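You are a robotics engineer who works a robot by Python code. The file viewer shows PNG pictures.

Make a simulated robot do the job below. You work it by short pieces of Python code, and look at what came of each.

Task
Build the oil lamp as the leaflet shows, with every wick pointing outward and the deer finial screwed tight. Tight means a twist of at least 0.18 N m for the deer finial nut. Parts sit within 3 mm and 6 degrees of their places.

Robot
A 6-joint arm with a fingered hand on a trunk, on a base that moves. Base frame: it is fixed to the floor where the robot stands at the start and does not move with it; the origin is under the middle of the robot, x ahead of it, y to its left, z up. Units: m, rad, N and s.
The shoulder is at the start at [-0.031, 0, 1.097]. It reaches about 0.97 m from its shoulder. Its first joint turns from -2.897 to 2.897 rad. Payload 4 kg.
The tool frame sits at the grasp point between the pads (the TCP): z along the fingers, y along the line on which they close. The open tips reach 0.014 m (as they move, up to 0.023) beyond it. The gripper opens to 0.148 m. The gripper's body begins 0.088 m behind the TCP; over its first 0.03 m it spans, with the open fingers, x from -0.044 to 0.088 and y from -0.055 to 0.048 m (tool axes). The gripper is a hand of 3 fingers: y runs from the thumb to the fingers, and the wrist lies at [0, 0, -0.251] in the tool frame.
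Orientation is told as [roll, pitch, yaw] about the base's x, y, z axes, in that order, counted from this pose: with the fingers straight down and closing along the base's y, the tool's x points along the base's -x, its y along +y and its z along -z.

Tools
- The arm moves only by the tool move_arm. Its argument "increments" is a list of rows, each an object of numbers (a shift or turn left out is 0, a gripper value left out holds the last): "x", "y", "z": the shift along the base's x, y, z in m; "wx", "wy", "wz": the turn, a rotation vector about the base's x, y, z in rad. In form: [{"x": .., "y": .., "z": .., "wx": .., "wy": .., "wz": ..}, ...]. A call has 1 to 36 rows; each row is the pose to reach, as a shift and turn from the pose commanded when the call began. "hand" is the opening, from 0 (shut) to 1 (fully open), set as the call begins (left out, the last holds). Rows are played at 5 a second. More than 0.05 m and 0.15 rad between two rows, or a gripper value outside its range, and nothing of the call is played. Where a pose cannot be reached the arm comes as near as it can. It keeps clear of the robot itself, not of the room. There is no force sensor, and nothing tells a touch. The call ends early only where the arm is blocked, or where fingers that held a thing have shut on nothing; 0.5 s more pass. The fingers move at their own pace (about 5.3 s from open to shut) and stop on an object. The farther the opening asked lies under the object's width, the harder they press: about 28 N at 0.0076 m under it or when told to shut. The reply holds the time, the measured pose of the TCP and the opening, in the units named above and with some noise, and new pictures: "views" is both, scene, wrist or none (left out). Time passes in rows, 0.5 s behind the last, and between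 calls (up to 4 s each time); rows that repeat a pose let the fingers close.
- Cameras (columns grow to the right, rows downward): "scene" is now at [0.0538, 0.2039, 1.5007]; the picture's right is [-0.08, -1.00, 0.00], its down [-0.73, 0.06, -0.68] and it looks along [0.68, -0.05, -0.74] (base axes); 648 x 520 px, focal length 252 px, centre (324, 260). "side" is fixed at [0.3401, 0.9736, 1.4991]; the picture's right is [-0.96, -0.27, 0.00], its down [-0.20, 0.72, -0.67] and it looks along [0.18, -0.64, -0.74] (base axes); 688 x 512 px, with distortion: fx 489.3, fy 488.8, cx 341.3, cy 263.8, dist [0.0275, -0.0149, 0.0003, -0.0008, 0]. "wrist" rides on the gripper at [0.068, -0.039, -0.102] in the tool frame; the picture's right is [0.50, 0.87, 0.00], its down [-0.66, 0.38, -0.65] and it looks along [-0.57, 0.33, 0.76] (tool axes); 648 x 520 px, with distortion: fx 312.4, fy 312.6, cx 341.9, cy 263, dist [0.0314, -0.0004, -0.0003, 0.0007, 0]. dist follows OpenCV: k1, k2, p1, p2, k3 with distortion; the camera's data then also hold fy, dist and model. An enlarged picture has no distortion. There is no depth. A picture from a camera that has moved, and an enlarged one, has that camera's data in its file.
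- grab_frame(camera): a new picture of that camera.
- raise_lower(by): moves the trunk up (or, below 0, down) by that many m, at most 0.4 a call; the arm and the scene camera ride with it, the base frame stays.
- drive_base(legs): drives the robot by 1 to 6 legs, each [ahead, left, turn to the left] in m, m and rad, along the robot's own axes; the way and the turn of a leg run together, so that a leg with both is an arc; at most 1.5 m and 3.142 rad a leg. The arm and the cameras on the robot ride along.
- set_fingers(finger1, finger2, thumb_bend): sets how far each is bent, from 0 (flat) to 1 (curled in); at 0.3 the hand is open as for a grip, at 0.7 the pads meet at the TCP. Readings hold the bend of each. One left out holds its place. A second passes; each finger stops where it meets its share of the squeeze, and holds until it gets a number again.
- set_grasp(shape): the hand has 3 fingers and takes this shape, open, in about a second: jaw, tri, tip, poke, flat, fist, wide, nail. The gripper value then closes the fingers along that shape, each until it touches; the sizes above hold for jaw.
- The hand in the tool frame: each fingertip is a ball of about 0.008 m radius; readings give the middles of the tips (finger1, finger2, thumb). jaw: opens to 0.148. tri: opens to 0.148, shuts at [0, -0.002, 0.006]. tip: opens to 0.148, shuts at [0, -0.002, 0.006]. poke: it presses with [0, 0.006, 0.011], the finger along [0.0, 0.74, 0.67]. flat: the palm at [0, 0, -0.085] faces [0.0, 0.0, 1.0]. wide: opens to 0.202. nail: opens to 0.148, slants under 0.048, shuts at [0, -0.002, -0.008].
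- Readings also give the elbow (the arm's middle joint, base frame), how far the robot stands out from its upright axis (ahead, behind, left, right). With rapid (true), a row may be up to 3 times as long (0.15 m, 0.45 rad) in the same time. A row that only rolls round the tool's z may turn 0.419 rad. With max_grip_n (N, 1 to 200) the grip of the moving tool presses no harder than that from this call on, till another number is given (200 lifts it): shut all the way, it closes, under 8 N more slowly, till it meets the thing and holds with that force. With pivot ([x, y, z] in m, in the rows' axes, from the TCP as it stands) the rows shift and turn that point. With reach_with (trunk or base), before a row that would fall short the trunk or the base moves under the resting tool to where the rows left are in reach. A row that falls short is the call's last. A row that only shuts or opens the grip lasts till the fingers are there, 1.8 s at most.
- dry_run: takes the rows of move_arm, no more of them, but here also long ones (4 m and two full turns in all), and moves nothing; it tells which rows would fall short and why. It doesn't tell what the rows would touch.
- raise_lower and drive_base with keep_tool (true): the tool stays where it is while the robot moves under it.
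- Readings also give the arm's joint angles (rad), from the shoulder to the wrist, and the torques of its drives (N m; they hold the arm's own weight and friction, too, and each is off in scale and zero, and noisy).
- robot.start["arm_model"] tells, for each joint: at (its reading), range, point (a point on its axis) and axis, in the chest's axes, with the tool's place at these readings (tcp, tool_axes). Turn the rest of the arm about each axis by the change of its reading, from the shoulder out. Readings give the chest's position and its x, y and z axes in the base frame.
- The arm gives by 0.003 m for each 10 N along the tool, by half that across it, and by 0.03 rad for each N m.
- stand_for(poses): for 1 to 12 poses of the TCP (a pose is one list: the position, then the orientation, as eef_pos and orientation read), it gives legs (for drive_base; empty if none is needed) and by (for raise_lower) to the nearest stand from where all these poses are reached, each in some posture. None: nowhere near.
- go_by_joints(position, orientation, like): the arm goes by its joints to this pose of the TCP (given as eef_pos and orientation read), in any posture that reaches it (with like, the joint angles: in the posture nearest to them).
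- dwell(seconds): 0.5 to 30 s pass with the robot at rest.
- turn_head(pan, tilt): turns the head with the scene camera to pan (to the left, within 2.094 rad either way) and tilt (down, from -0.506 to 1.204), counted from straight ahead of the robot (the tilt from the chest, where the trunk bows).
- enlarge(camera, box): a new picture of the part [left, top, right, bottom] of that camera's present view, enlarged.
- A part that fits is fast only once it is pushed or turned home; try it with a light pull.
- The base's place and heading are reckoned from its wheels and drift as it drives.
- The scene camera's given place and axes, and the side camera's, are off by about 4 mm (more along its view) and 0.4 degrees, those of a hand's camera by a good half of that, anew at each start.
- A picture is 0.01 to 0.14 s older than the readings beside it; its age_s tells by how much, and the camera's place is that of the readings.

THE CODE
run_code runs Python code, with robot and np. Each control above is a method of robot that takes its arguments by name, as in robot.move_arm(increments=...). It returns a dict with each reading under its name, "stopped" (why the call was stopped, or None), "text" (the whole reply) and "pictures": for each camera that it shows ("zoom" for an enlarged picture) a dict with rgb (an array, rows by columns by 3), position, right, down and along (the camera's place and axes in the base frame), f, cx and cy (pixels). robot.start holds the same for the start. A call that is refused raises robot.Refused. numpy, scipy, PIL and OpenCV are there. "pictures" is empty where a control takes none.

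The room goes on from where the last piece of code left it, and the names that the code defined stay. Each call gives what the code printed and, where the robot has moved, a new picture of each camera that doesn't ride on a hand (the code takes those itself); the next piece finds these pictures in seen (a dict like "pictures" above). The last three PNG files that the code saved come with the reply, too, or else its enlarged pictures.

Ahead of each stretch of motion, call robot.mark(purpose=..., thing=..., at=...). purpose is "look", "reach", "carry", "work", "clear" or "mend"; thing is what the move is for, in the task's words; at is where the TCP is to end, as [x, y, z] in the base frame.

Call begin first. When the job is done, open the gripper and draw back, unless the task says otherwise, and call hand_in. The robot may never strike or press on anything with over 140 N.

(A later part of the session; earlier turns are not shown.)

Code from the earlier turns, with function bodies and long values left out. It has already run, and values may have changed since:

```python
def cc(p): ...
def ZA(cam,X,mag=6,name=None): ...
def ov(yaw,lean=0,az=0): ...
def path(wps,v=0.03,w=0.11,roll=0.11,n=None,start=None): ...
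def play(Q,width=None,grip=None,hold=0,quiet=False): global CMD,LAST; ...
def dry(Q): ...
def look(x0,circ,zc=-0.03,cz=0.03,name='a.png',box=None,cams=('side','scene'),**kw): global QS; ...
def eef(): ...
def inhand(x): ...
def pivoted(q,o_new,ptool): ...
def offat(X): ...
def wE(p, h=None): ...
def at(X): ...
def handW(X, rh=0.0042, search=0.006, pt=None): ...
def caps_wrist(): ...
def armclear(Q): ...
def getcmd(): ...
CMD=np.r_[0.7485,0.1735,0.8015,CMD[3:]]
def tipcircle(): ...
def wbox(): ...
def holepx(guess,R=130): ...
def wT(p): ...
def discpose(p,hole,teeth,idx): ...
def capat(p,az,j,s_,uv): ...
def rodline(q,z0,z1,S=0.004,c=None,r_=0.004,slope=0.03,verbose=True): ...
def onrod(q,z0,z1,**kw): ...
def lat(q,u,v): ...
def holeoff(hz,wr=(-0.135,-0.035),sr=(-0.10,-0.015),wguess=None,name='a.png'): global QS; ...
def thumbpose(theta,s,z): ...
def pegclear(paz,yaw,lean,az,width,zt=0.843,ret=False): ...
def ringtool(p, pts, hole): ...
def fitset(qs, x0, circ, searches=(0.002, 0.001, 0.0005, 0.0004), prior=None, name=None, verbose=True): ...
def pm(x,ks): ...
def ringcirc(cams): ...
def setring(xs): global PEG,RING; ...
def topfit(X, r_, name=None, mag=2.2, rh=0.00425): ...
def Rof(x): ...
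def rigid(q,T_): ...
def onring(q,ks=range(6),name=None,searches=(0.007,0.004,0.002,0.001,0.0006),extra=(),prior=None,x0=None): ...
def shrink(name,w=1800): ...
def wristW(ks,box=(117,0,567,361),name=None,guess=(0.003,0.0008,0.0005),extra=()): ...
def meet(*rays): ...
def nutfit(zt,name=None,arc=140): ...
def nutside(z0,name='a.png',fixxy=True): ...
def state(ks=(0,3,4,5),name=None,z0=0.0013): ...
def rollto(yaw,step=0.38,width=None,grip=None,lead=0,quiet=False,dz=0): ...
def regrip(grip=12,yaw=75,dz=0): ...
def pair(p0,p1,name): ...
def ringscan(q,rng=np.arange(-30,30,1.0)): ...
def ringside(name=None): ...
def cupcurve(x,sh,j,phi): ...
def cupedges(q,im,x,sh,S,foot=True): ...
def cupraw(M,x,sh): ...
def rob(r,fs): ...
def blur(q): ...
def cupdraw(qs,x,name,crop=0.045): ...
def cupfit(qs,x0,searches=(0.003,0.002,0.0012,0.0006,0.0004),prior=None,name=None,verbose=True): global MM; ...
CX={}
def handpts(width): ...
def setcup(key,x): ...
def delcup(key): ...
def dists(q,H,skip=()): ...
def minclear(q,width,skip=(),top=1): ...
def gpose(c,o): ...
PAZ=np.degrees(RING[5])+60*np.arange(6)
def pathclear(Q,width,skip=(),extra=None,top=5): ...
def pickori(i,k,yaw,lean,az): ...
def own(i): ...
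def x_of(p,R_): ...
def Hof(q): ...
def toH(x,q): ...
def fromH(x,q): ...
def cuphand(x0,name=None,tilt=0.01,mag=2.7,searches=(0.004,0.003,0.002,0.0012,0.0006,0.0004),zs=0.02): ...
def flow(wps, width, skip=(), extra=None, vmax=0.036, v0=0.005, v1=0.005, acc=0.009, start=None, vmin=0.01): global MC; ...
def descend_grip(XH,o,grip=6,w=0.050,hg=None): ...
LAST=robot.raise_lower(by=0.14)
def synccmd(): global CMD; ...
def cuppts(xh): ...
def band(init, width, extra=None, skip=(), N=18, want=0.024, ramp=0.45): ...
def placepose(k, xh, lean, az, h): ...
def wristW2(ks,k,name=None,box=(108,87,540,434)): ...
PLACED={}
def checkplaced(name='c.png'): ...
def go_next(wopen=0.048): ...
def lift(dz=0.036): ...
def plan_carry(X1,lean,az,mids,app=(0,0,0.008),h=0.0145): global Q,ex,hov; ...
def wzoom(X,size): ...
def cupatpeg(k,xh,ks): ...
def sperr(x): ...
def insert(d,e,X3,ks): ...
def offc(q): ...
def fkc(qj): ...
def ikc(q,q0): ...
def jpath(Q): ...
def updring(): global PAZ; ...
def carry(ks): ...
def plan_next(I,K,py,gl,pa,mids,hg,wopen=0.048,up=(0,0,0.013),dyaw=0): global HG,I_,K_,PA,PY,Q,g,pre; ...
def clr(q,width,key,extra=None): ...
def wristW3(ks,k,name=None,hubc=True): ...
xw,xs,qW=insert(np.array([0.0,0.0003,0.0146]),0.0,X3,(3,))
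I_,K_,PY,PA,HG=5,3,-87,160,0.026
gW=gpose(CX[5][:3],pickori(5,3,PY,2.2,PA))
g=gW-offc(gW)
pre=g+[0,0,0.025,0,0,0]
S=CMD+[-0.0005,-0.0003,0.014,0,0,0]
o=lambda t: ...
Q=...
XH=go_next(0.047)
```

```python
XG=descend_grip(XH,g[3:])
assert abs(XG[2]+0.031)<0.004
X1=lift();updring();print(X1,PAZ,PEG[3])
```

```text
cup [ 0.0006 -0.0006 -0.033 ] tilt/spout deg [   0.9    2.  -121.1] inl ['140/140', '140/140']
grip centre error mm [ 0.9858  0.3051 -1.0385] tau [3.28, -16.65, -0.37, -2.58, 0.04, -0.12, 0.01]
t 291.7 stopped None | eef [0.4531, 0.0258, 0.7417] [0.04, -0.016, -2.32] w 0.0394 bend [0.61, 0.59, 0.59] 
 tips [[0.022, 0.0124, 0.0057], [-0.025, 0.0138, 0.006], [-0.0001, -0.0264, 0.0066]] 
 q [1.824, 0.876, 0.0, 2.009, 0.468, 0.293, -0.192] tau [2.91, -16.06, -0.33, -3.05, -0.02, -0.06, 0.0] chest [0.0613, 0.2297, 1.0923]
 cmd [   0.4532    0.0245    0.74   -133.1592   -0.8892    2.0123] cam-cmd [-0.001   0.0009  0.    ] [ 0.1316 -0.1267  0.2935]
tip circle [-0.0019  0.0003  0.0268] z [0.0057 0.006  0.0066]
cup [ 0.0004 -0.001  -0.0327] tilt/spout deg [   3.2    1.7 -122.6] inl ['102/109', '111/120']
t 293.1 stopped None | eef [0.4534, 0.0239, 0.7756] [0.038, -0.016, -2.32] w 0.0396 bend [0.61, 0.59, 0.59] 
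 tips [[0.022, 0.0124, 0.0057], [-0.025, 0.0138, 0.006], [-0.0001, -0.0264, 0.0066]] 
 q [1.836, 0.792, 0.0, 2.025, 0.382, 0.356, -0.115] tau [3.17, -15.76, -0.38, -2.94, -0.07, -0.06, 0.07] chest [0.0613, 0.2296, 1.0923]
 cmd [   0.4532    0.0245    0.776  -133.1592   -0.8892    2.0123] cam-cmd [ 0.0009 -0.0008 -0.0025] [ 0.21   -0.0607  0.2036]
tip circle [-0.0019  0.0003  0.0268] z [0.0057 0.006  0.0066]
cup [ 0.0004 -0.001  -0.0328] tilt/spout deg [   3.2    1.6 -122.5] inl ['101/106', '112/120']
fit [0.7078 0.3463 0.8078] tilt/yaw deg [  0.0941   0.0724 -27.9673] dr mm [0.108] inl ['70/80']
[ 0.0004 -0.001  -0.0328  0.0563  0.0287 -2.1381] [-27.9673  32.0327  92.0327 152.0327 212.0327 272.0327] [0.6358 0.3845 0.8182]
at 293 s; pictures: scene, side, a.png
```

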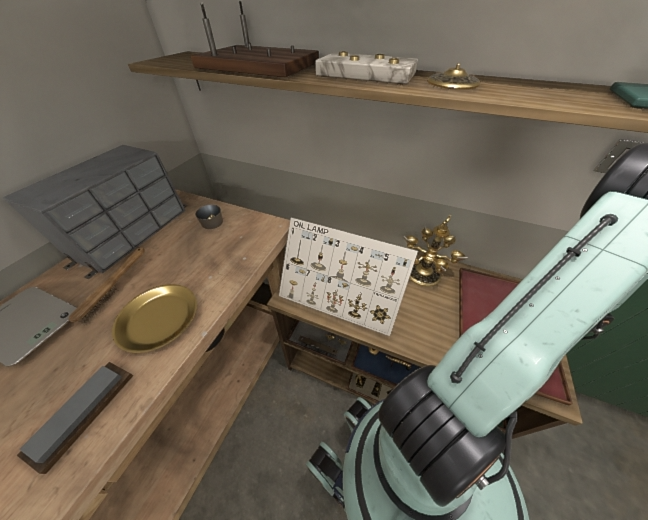

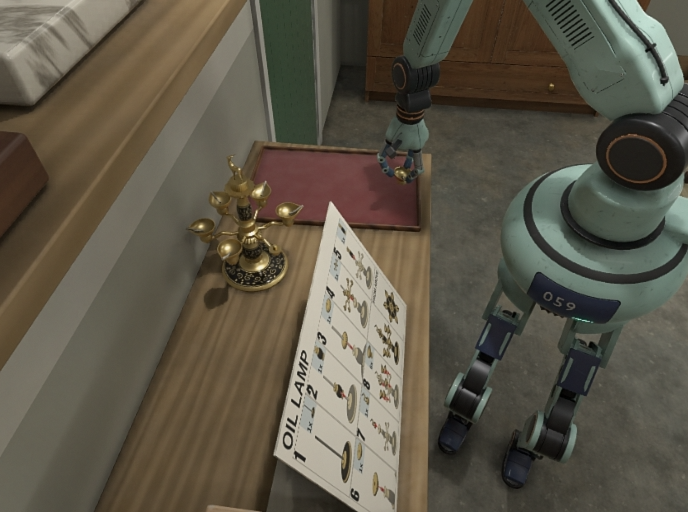

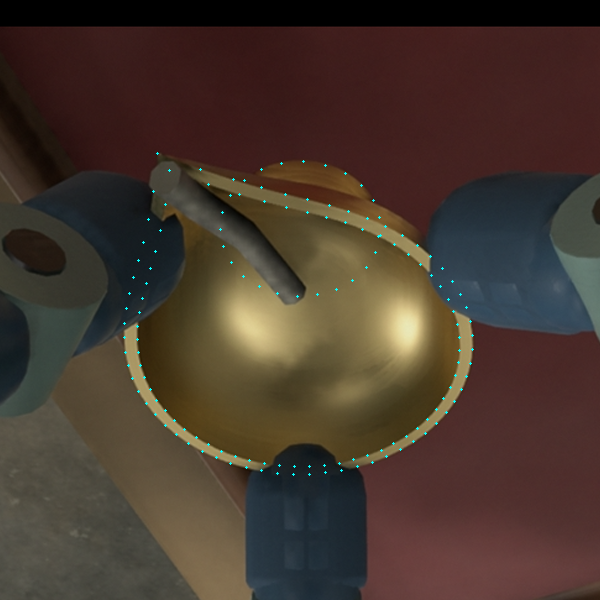

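```python
for lean,az in [(2.2,160),(3,130),(3.2,125),(3,140)]:
    hW=placepose(3,X1,lean,az,0.0145);print(lean,az,hW.round(4),minclear(hW,0.04,top=3),clr(hW,0.04,'leaflet'))
hW=placepose(3,X1,3.1,130,0.0145);hov=hW-offc(hW);ex=cuppts(X1)
o=lambda t:CMD[3:]+(hov[3:]-CMD[3:])*t
wps=[np.r_[0.52,0.11,0.845,o(0.35)],np.r_[0.595,0.22,0.895,o(0.78)],np.r_[0.624,0.29,0.903,o(0.97)],np.r_[0.629,0.335,0.900,o(1)],np.r_[0.635,0.372,0.885,o(1)],hov+[-0.001,-0.0005,0.007,0,0,0],hov]
Q=flow(wps,0.04,extra=ex,vmax=0.032,v1=0.003,acc=0.007,vmin=0.008);dry(Q)
print('leaflet',[clr(q+offc(q),0.04,'leaflet') for q in Q]);print('k4',[min(clr(q+offc(q),0.04,'k4',ex),clr(q+offc(q),0.04,'k4w',ex)) for q in Q]);print([minclear(q+offc(q),0.04)[0] for q in Q]);print(Q.round(3))
```

```text
cup tilt at peg [-0.2 -2.3]
2.2 160 [  0.6356   0.3854   0.8656 -85.508   -2.0673   0.7524] [(7.6, 'plate', 'f2'), (12.2, 'plate2', 'f2'), (18.4, 'slim', 'f2')] 36.4
cup tilt at peg [-0.  -0.8]
3 130 [  0.6356   0.3863   0.8655 -85.4787  -1.9284   2.2981] [(7.0, 'plate', 'f2'), (11.9, 'plate2', 'f2'), (18.1, 'slim', 'f2')] 36.7
cup tilt at peg [ 0.1 -0.5]
3.2 125 [  0.6357   0.3865   0.8655 -85.4708  -1.8354   2.6213] [(6.8, 'plate', 'f2'), (11.7, 'plate2', 'f2'), (18.0, 'slim', 'f2')] 36.9
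cup tilt at peg [-0.4 -1.2]
3 140 [  0.6354   0.3861   0.8655 -85.4948  -2.2981   1.9284] [(7.5, 'plate', 'f2'), (12.4, 'plate2', 'f2'), (18.7, 'slim', 'f2')] 36.2
cup tilt at peg [-0.1 -0.7]
clear mm: [('plate', (6.5, 'f2', 118)), ('peg3', (7.5, 'part', 119)), ('plate2', (12.3, 'f2', 119)), ('dish3', (16.4, 'part', 119)), ('k4w', (17.8, 'part', 86)), ('nut', (18.0, 'f2', 117))]
rows 19
forearm-shelf (np.float64(0.0366), 14, np.float64(0.15)) forearm-leaflet (np.float64(0.1284), 18, np.float64(0.0)) last reach 0.562
dry: every row is in reach
leaflet [223.8, 214.9, 201.8, 184.2, 164.3, 143.8, 123.8, 104.9, 86.9, 69.4, 53.7, 43.6, 39.2, 39.4, 41.5, 34.7, 34.0, 35.7, 36.6]
k4 [193.7, 185.5, 174.5, 161.8, 150.2, 135.5, 110.8, 86.4, 64.9, 48.9, 35.5, 19.5, 18.2, 19.8, 20.1, 29.0, 34.7, 34.5, 30.7]
[(58.2, 'floor', 'th'), (67.0, 'floor', 'th'), (79.4, 'floor', 'th'), (94.6, 'floor', 'th'), (110.3, 'floor', 'th'), (124.3, 'floor', 'th'), (110.8, 'k4w', 'f1'), (86.4, 'k4w', 'f1'), (64.9, 'k4w', 'f1'), (48.9, 'k4w', 'f1'), (35.5, 'k4w', 'f1'), (35.0, 'k4w', 'f1'), (28.4, 'plate', 'f1'), (26.4, 'plate', 'f1'), (28.5, 'deer', 'palm'), (16.7, 'plate', 'f2'), (9.1, 'plate', 'f2'), (6.5, 'plate', 'f2'), (7.1, 'plate', 'f2')]
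[[   0.457    0.029    0.781 -132.165   -0.912    2.02 ]
 [   0.465    0.039    0.79  -130.349   -0.954    2.034]
 [   0.476    0.052    0.802 -127.67    -1.016    2.054]
 [   0.49     0.071    0.818 -124.07    -1.1      2.081]
 [   0.507    0.092    0.833 -119.941   -1.195    2.113]
 [   0.523    0.114    0.848 -115.665   -1.294    2.145]
 [   0.54     0.137    0.861 -111.224   -1.397    2.179]
 [   0.557    0.16     0.873 -106.68    -1.502    2.214]
 [   0.573    0.184    0.884 -102.126   -1.607    2.248]
 [   0.589    0.209    0.893  -97.69    -1.71     2.282]
 [   0.603    0.236    0.898  -93.399   -1.809    2.315]
 [   0.616    0.263    0.901  -89.475   -1.9      2.344]
 [   0.623    0.286    0.903  -87.112   -1.955    2.362]
 [   0.627    0.311    0.902  -85.967   -1.981    2.371]
 [   0.629    0.339    0.899  -85.479   -1.993    2.375]
 [   0.633    0.361    0.891  -85.479   -1.993    2.375]
 [   0.636    0.376    0.882  -85.479   -1.993    2.375]
 [   0.637    0.383    0.872  -85.479   -1.993    2.375]
 [   0.638    0.383    0.866  -85.479   -1.993    2.375]]
at 293 s; pictures: scene, side
```

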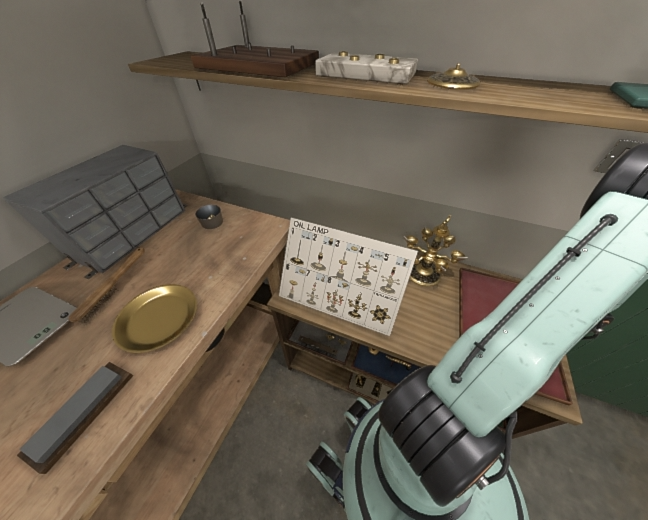

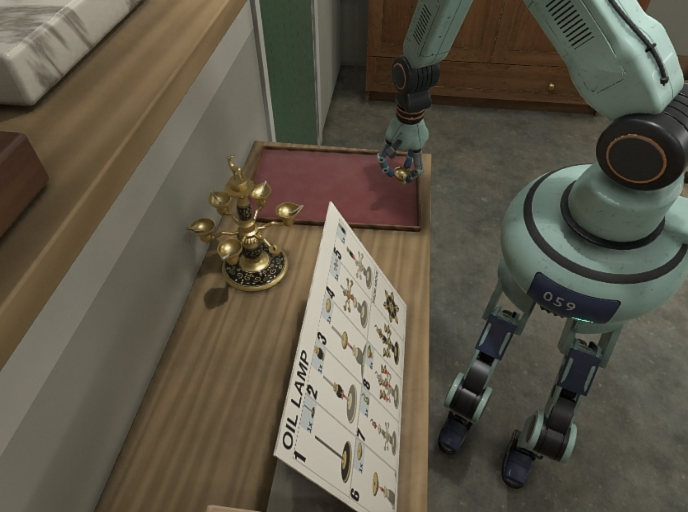

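```python
GD=np.array([0.0005,0.0008,0.001]);SRCH=(0.002,0.0015,0.001,0.0006,0.0004)
X3,xw,xs,qW=carry((2,4))
```

```text
t 297.4 stopped None | eef [0.6377, 0.3826, 0.8672] [0.031, -0.048, -1.497] w 0.0396 bend [0.6, 0.59, 0.59] 
 tips [[0.0227, 0.0127, 0.0061], [-0.025, 0.0138, 0.006], [0.0001, -0.027, 0.0057]] 
 q [1.105, 0.726, 0.0, 1.506, 0.127, 0.819, 0.07] tau [3.08, -18.07, -0.3, -4.94, 0.02, -0.13, 0.01] chest [0.0612, 0.2297, 1.0923]
 cmd [  0.6382   0.3833   0.8663 -85.4791  -1.9926   2.3747] cam-cmd [-0.0019 -0.0005 -0.0007] [-0.1996  0.1055  0.2021]
tip circle [-0.0015  0.0002  0.0272] z [0.0061 0.006  0.0057]
cup [-0.0001 -0.0008 -0.0326] tilt/spout deg [   3.5    1.7 -129. ] inl ['92/107', '111/120']
fit [0.7104 0.347  0.8095] tilt/yaw deg [ -0.0223   0.0091 -28.0712] dr mm [ 0.0497  1.6482  0.0448 -0.1636] inl ['20/34', '17/28', '116/130', '106/119', '51/56', '48/48']
guess [0.7099 0.347  0.8087] hand true-cmd [-4.12  1.42 -0.5   0.22  0.11  0.28] true-eef z -1.4
wrist: foot-peg mm [-1.44 -1.23 15.  ] tilt [ 0.1 -0.7] spout err -6.3
cup [0.6343 0.3833 0.8332] tilt/spout deg [  0.4  -0.7 145.3] inl ['87/111', '97/121', '47/49']
side:  foot-peg mm [-1.46 -1.2  15.  ] tilt [ 0.4 -0.7] spout err -6.8
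at 297 s; pictures: scene, side, b.png, a.png, c.png
```

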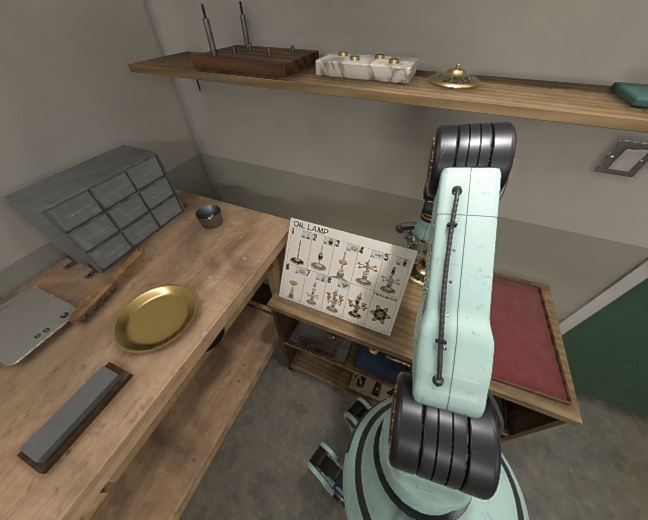

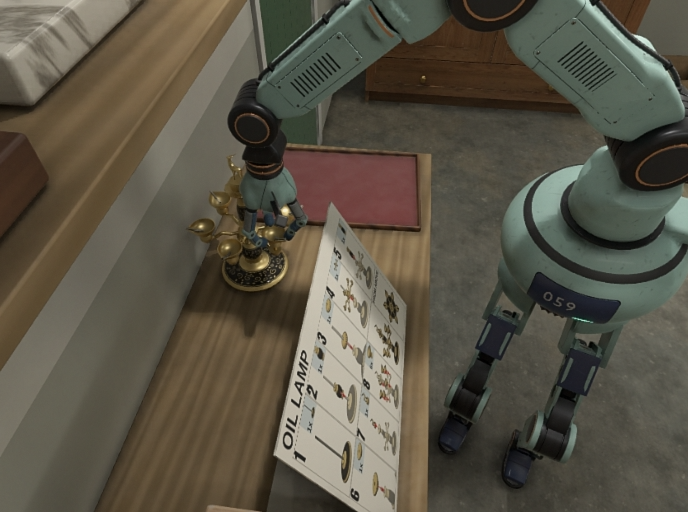

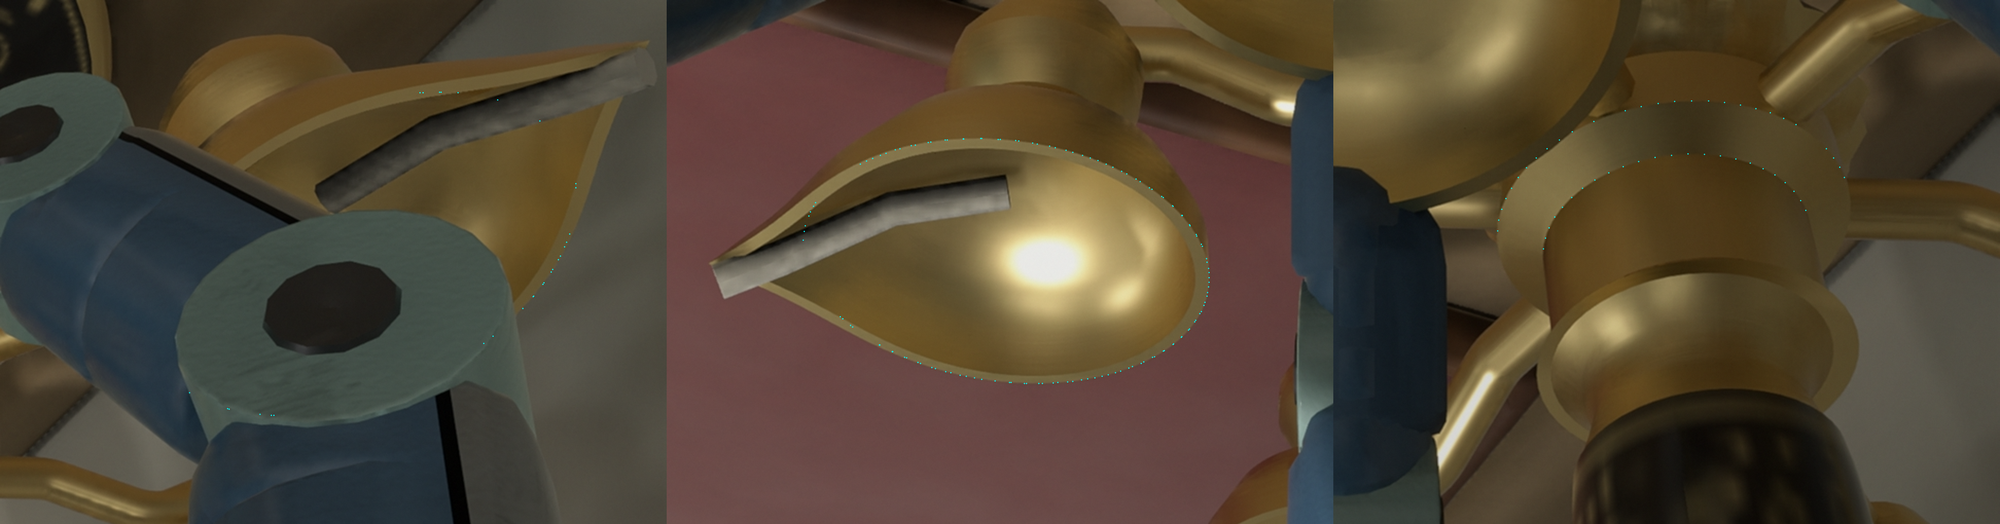

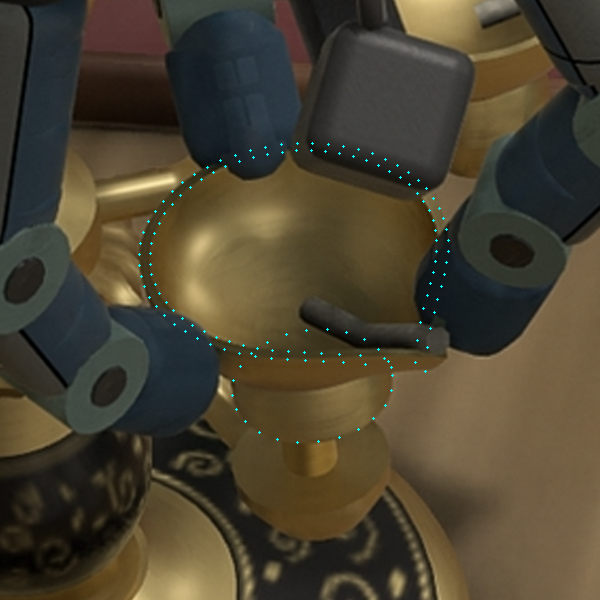

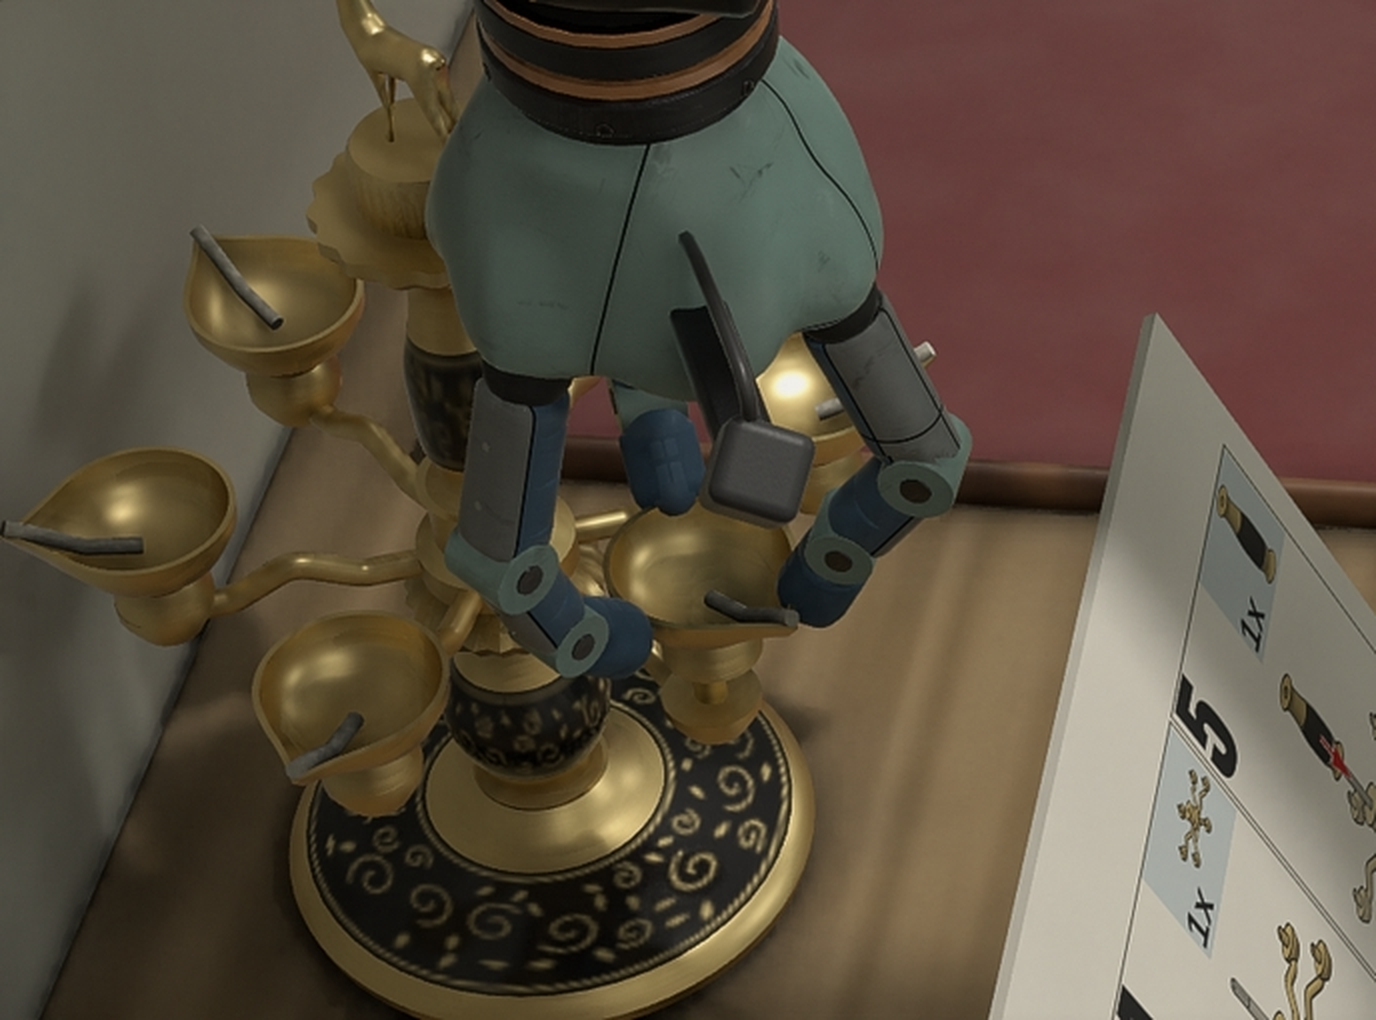

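```python
X3b=cuphand(X1,'b.png',tilt=0.1,searches=(0.0008,0.0006,0.0004,0.0004))
xw=fromH(X3b,qW);print(((xw[:3]-PEG[3])*1e3).round(2),sperr(xw))
q=cc(ZA('side',PEG[3]+[0,0,0.03],6));xs=cupfit([q],xw,searches=(0.001,0.0006,0.0004),prior=[.01,.01,1e-5,.02,.02,.1],name='a.png');print(((xs[:3]-PEG[3])*1e3).round(2),sperr(xs))
```

```text
cup [ 0.0002 -0.0007 -0.0328] tilt/spout deg [   3.     1.7 -122.2] inl ['106/112', '113/122']
[-1.33 -1.52 14.79] 0.5333788207812518
cup [0.6344 0.3831 0.833 ] tilt/spout deg [  0.4  -0.5 152.4] inl ['97/115', '106/117', '44/48']
[-1.35 -1.42 14.79] 0.33199869277788707
at 297 s; pictures: b.png, a.png
```

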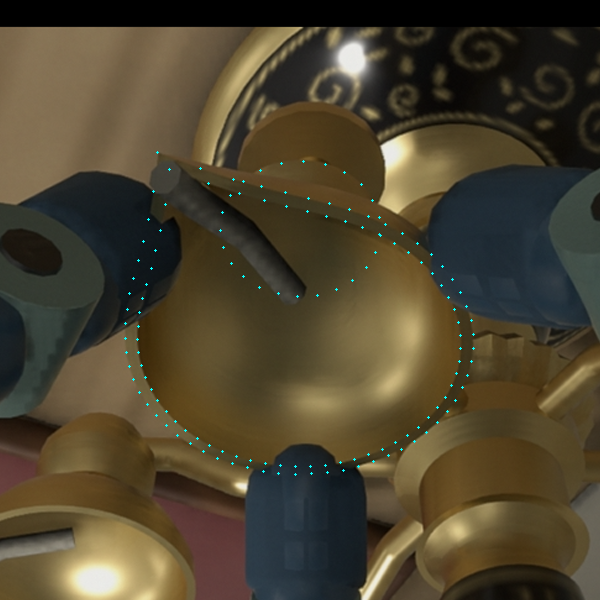

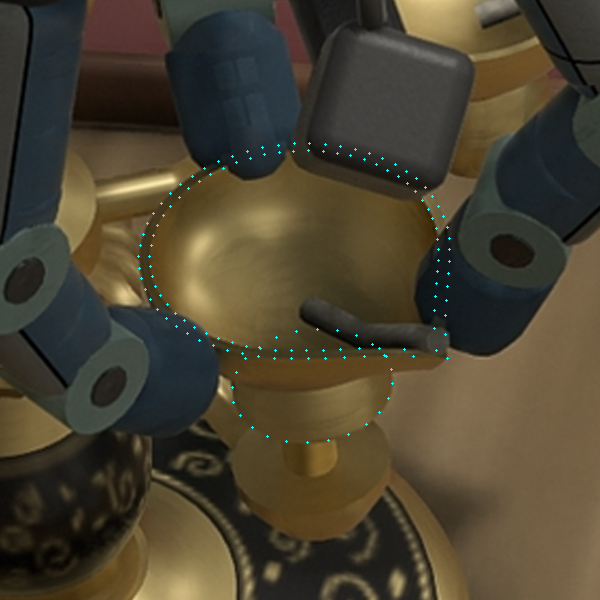

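```python
X3=X3b;d=np.array([-0.00135,-0.00145,0.0148])
q1=CMD+[-0.85*d[0],-0.85*d[1],0.011-d[2],-0.3,0,0];q2=q1+[0,0,-0.0048,0,0,0]
play(np.vstack([path([q1],n=2),path([q2],n=2,start=q1)]),quiet=True);print('tau',LAST['joint torques'])
X4=cuphand(X3,'c.png',tilt=0.1,searches=(0.001,0.0007,0.0005,0.0004));xw,xs,qW=cupatpeg(3,X4,(4,))
d=(xw[:3]+xs[:3])/2-PEG[3]
ok=d[2]<0.0078 and np.hypot(*d[:2])<0.0013 and np.degrees(np.linalg.norm(X4[3:6]-X3[3:6]))<2.5 and np.linalg.norm(xw[:2]-xs[:2])<0.0012
print(ok,d)
if ok:
    play(path([CMD+[-0.7*d[0],-0.7*d[1],-0.0003-d[2],0,0,0]],n=3),quiet=True);print('tau',LAST['joint torques'])
    X5=cuphand(X4,'c.png',tilt=0.1,searches=(0.001,0.0007,0.0005,0.0004));xw,xs,qW=cupatpeg(3,X5,(4,))
```

```text
tau [2.83, -18.45, -0.34, -4.66, -0.01, -0.13, 0.02]
cup [ 0.0001 -0.0012 -0.0326] tilt/spout deg [   3.     2.4 -122.5] inl ['107/112', '118/126']
fit [0.7111 0.3468 0.8073] tilt/yaw deg [  0.1461   0.0276 -28.027 ] dr mm [-0.4298  1.154   0.159  -0.0892] inl ['70/112', '66/102', '58/60', '48/48']
guess [0.7099 0.3471 0.8087] hand true-cmd [-3.43  2.04  0.2   0.47 -0.04  0.15] true-eef z 0.6
wrist: foot-peg mm [0.12 0.46 7.07] tilt [ 0.6 -0.3] spout err 0.1
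cup [0.6362 0.3852 0.8253] tilt/spout deg [  1.1  -0.6 152.2] inl ['83/104', '112/119', '48/50']
side:  foot-peg mm [0.41 0.64 7.07] tilt [ 1.1 -0.6] spout err 0.1
True [0.0003 0.0006 0.0071]
tau [2.74, -18.65, -0.18, -4.47, -0.11, -0.18, 0.07]
cup [ 0.     -0.0012 -0.0323] tilt/spout deg [   2.9    2.3 -122.6] inl ['104/113', '114/124']
fit [0.7084 0.348  0.8077] tilt/yaw deg [  0.0408   0.0542 -27.9793] dr mm [-0.9002  0.6918  0.02   -0.1692] inl ['89/117', '83/109', '58/58', '48/48']
guess [0.7099 0.347  0.8087] hand true-cmd [-2.07  1.07 -0.48  0.42  0.18  0.14] true-eef z 0.4
wrist: foot-peg mm [ 1.13 -0.82 -0.6 ] tilt [ 0.7 -0.2] spout err 0.0
cup [0.6369 0.3844 0.8176] tilt/spout deg [  0.3  -1.2 153.1] inl ['79/108', '93/119', '32/48']
side:  foot-peg mm [ 1.07 -0.1  -0.6 ] tilt [ 0.3 -1.2] spout err 1.1
at 299 s; pictures: scene, side, c.png, b.png, a.png
```

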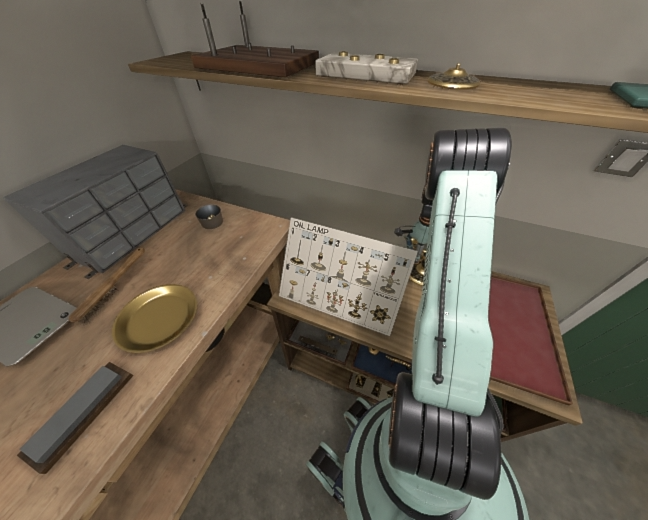

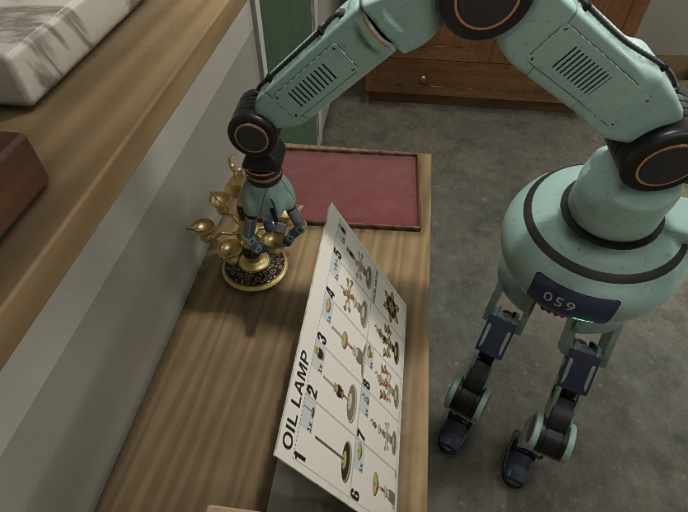

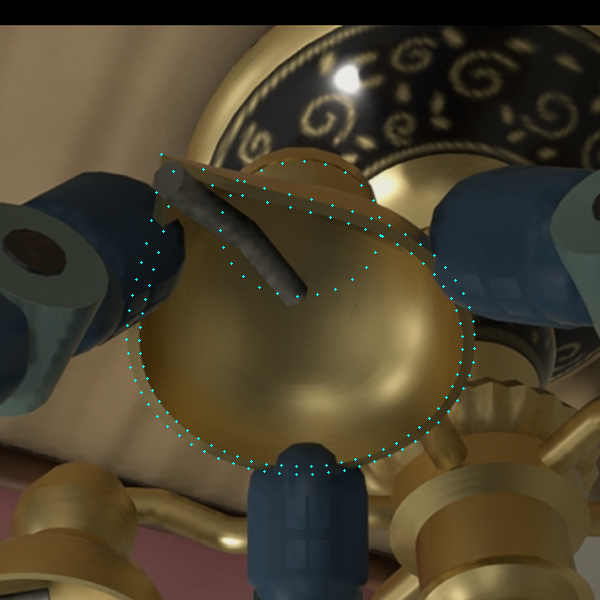

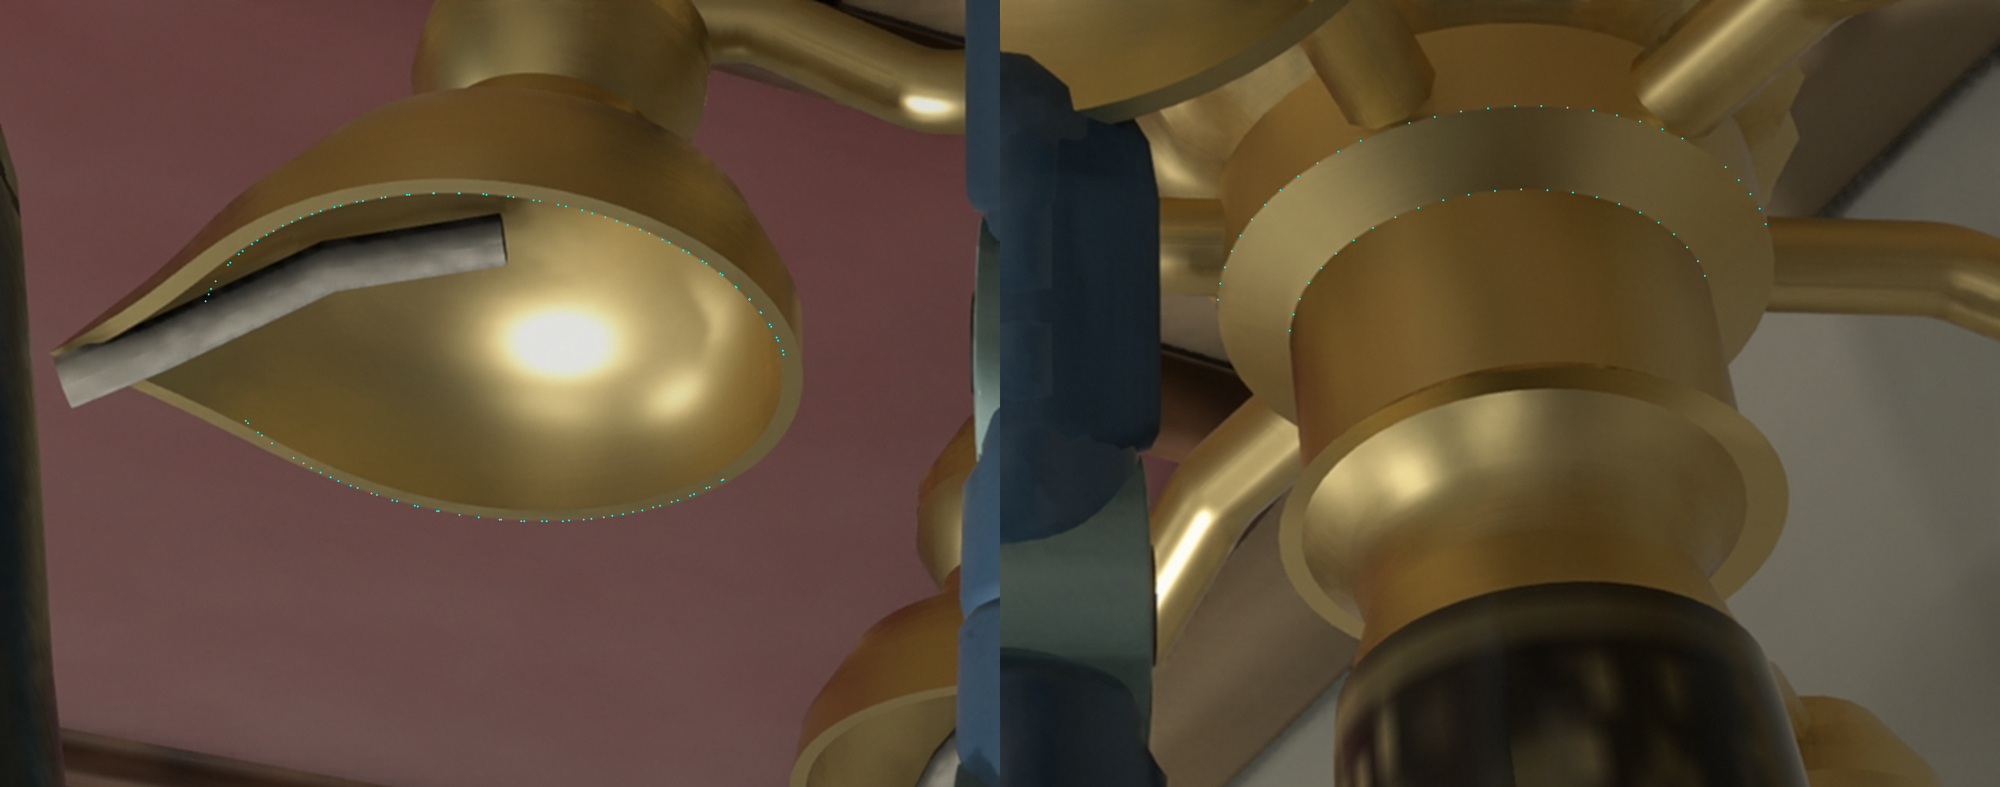

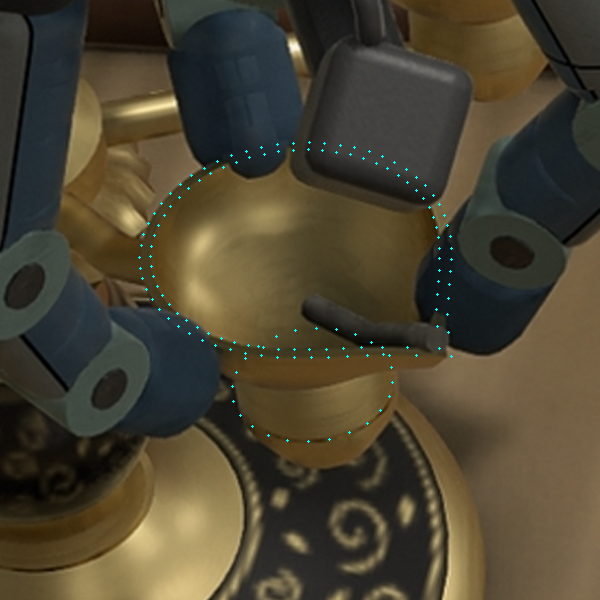

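```python
SRCH=(0.0008,0.0007,0.0005,0.0004)
for tgt in [(0.7097,0.3475,0.8065),(0.7092,0.3478,0.807),(0.7085,0.3475,0.8088)]:
    GD=np.array(tgt)-np.array([0.7094,0.3462,0.8077])
    qW=wristW3((4,),3,'b.png');xw=fromH(X5,qW);print(((xw[:3]-PEG[3])*1e3).round(2))
ZA('side',PEG[3]+[0,0,0.004],14,'c.png');print(eef()[0],CMD)
```

```text
fit [0.7087 0.3477 0.8073] tilt/yaw deg [ -0.0614  -0.0622 -28.1139] dr mm [ 0.0706  0.1095 -0.0144 -0.2244] inl ['117/131', '110/121', '57/60', '48/48']
guess [0.7097 0.3475 0.8065] hand true-cmd [-2.44  1.26  0.06  0.56  0.27  0.25] true-eef z 0.9
[ 0.7  -0.7  -0.06]
fit [0.7087 0.3477 0.8073] tilt/yaw deg [ -0.0546  -0.0702 -28.1135] dr mm [ 0.0772  0.116  -0.0227 -0.2327] inl ['118/132', '112/123', '56/59', '48/48']
guess [0.7092 0.3478 0.807 ] hand true-cmd [-2.43  1.25  0.04  0.56  0.27  0.26] true-eef z 0.9
[ 0.72 -0.71 -0.08]
fit [0.7083 0.348  0.8078] tilt/yaw deg [  0.1549   0.1206 -27.915 ] dr mm [-0.5059  0.0301  0.0751 -0.1186] inl ['61/91', '39/69', '58/58', '48/48']
guess [0.7085 0.3475 0.8088] hand true-cmd [-2.07  1.12 -0.65  0.35  0.07  0.07] true-eef z 0.2
[ 1.19 -0.73 -0.78]
[0.6387 0.384  0.8495] [  0.6392   0.3842   0.8504 -85.7791  -1.9926   2.3747]
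at 299 s; pictures: b.png, c.png
```

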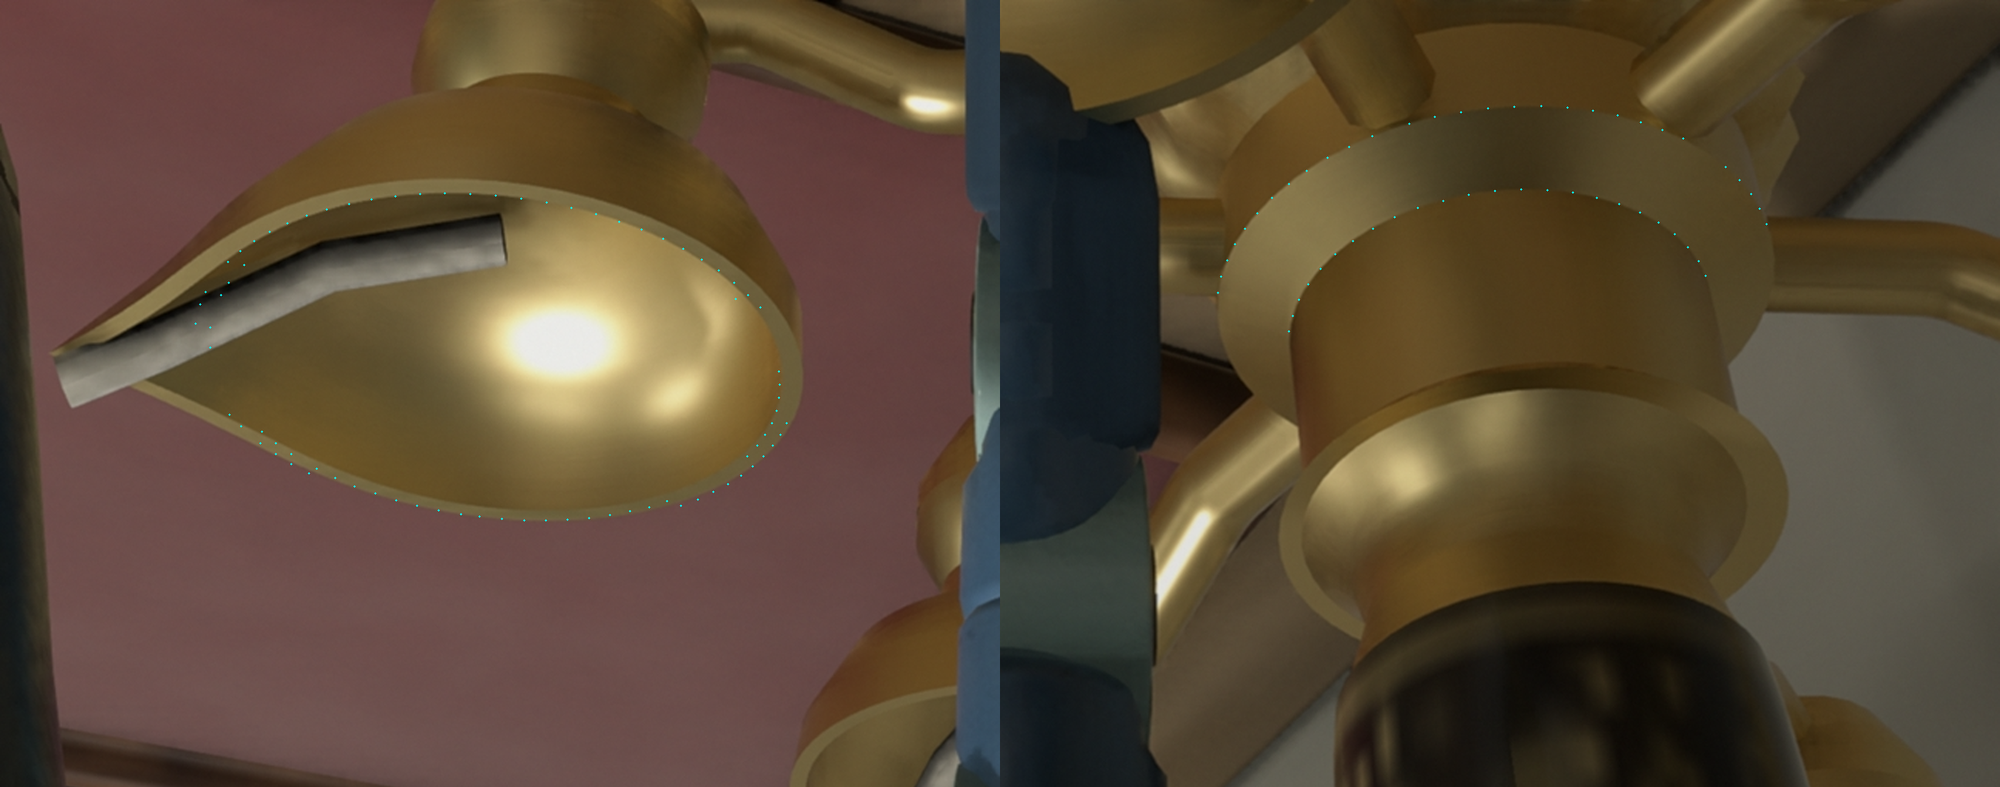

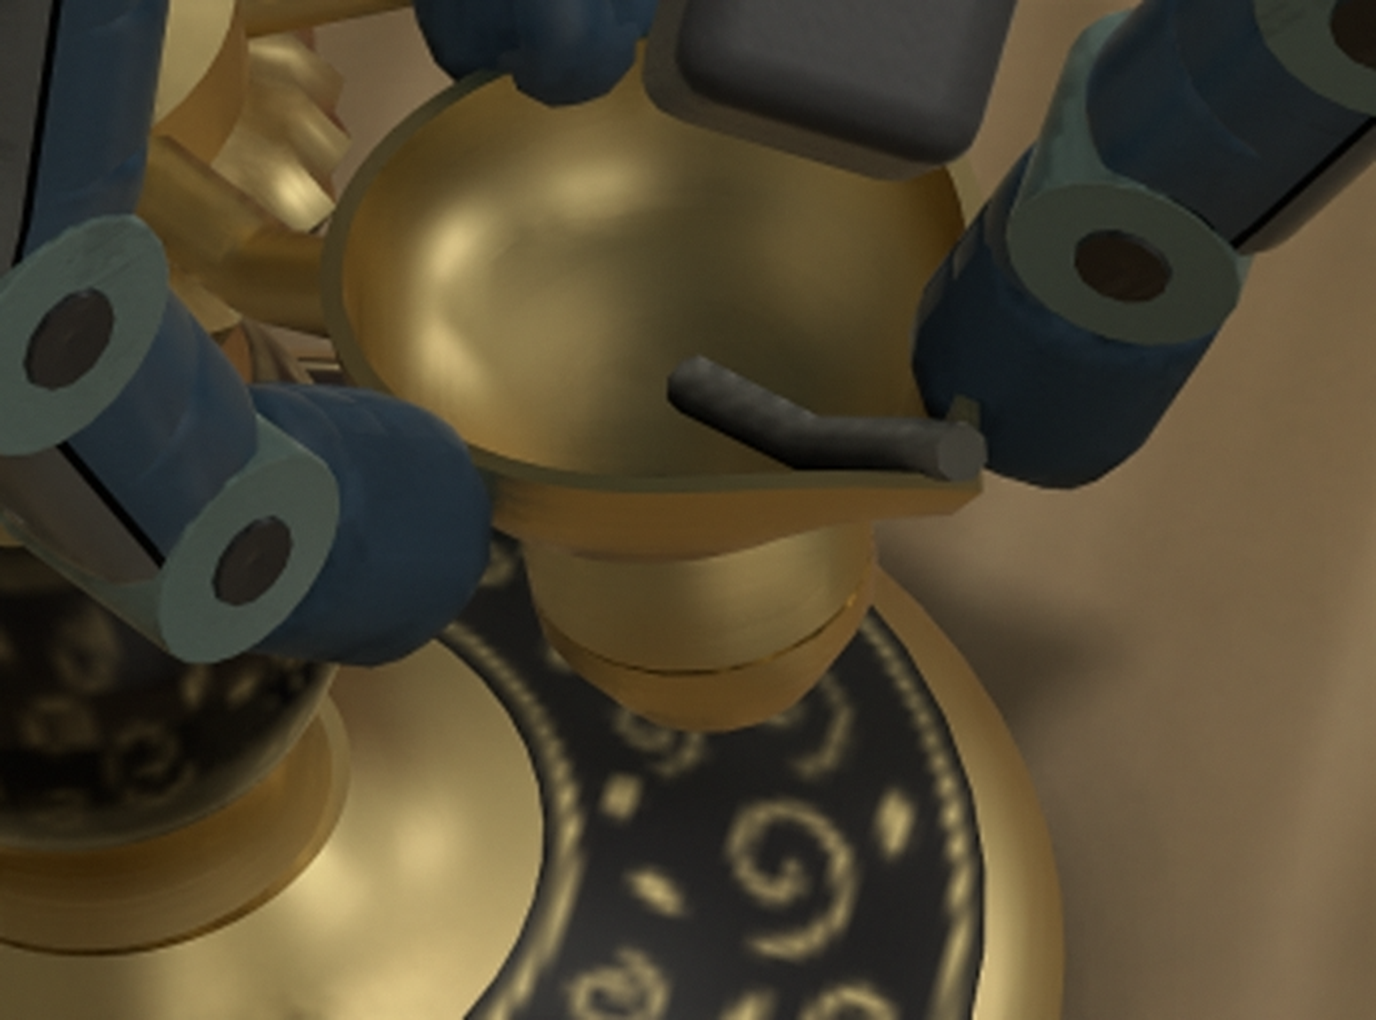

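```python
PLACED[3]=np.r_[PEG[3]+[0.0005,-0.0004,0],0,0,np.radians(PAZ[3])];setcup('k3',PLACED[3])
o0=CMD[3:];END=np.r_[0.55,0.13,0.905,o0]
Q=flow([CMD+[-0.0008,0.0003,0.014,0,0,0],np.r_[0.634,0.372,0.882,o0],np.r_[0.628,0.335,0.892,o0],np.r_[0.622,0.285,0.896,o0],np.r_[0.595,0.215,0.90,o0],END],0.047,vmin=0.008);dry(Q)
c=[minclear(q+offc(q),0.047,skip=('k3','k3w','k3f'))[0] for q in Q];print(c);print([clr(q+offc(q),0.047,'k3') for q in Q]);lf=[clr(q+offc(q),0.047,'leaflet') for q in Q];print(lf)
assert min(x[0] for x in c)>3.5 and min(lf)>30
robot.mark(purpose='clear',thing='cup',at=list(map(float,END[:3])))
play([CMD],width=0.047,quiet=True);play(Q);checkplaced()
```

```text
clear mm: [('k3', (-1.7, 'f2', 1)), ('k3w', (-1.5, 'th', 1)), ('plate', (5.7, 'f2', 8)), ('plate2', (11.0, 'f2', 5)), ('k3f', (14.1, 'th', 0)), ('slim', (16.4, 'f2', 1))]
rows 14
forearm-shelf (np.float64(0.0403), 4, np.float64(0.15)) forearm-leaflet (np.float64(0.1214), 0, np.float64(0.0)) last reach 0.463
dry: every row is in reach
[(6.9, 'plate', 'f2'), (6.6, 'plate', 'f2'), (6.2, 'plate', 'f2'), (10.9, 'plate', 'f2'), (21.6, 'plate', 'f2'), (27.1, 'deer', 'palm'), (26.7, 'plate', 'f1'), (30.9, 'k4w', 'f1'), (36.3, 'k4w', 'f1'), (56.3, 'k4w', 'f1'), (78.4, 'k4w', 'f1'), (97.9, 'k4w', 'f1'), (112.0, 'k4w', 'f1'), (119.6, 'k4w', 'f1')]
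[-0.1, 5.2, 11.6, 18.7, 25.6, 30.1, 45.9, 68.5, 93.8, 122.3, 150.7, 172.9, 188.1, 196.1]
[35.4, 34.8, 33.1, 30.6, 33.7, 34.6, 31.4, 40.1, 59.5, 85.0, 109.7, 128.4, 140.8, 147.3]
t 303.6 stopped None | eef [0.5499, 0.1293, 0.9046] [0.034, -0.047, -1.496] w 0.0477 bend [0.57, 0.57, 0.57] 
 tips [[0.0266, 0.0154, 0.0066], [-0.0272, 0.0158, 0.0069], [0.0002, -0.0308, 0.0063]] 
 q [1.597, 0.55, 0.0, 1.861, 0.201, 0.7, -0.492] tau [2.45, -14.63, -0.38, -4.61, -0.07, -0.02, 0.06] chest [0.0612, 0.2296, 1.0923]
 cmd [  0.55     0.13     0.905  -85.7791  -1.9926   2.3747] cam-cmd [-0.0014 -0.0007 -0.0015] [ 0.1397 -0.0286  0.1476]
peg 2 off mm [ 0.2 -0.3 -0. ] tilt [-0.1  0.1] spout err -1.0 ['133/140', '135/140', '11/49']
peg 1 off mm [ 0.2 -0.7  0. ] tilt [-0.3  0.1] spout err 1.4 ['122/139', '123/140', '21/44']
peg 0 off mm [-0.2 -0.1 -0. ] tilt [ 0.  -0.1] spout err -0.5 ['115/129', '92/137', '11/35']
peg 5 off mm [-0.1  0.2  0. ] tilt [0.  0.1] spout err -2.0 ['109/114', '81/114', '13/46']
peg 4 off mm [-0.2  0.1 -0. ] tilt [0.  0.2] spout err -0.0 ['139/140', '139/140', '9/35']
peg 3 off mm [ 0.7 -0.2 -0. ] tilt [0.  0.1] spout err 0.3 ['101/140', '139/140', '16/48']
at 304 s; pictures: scene, side, c.png
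```

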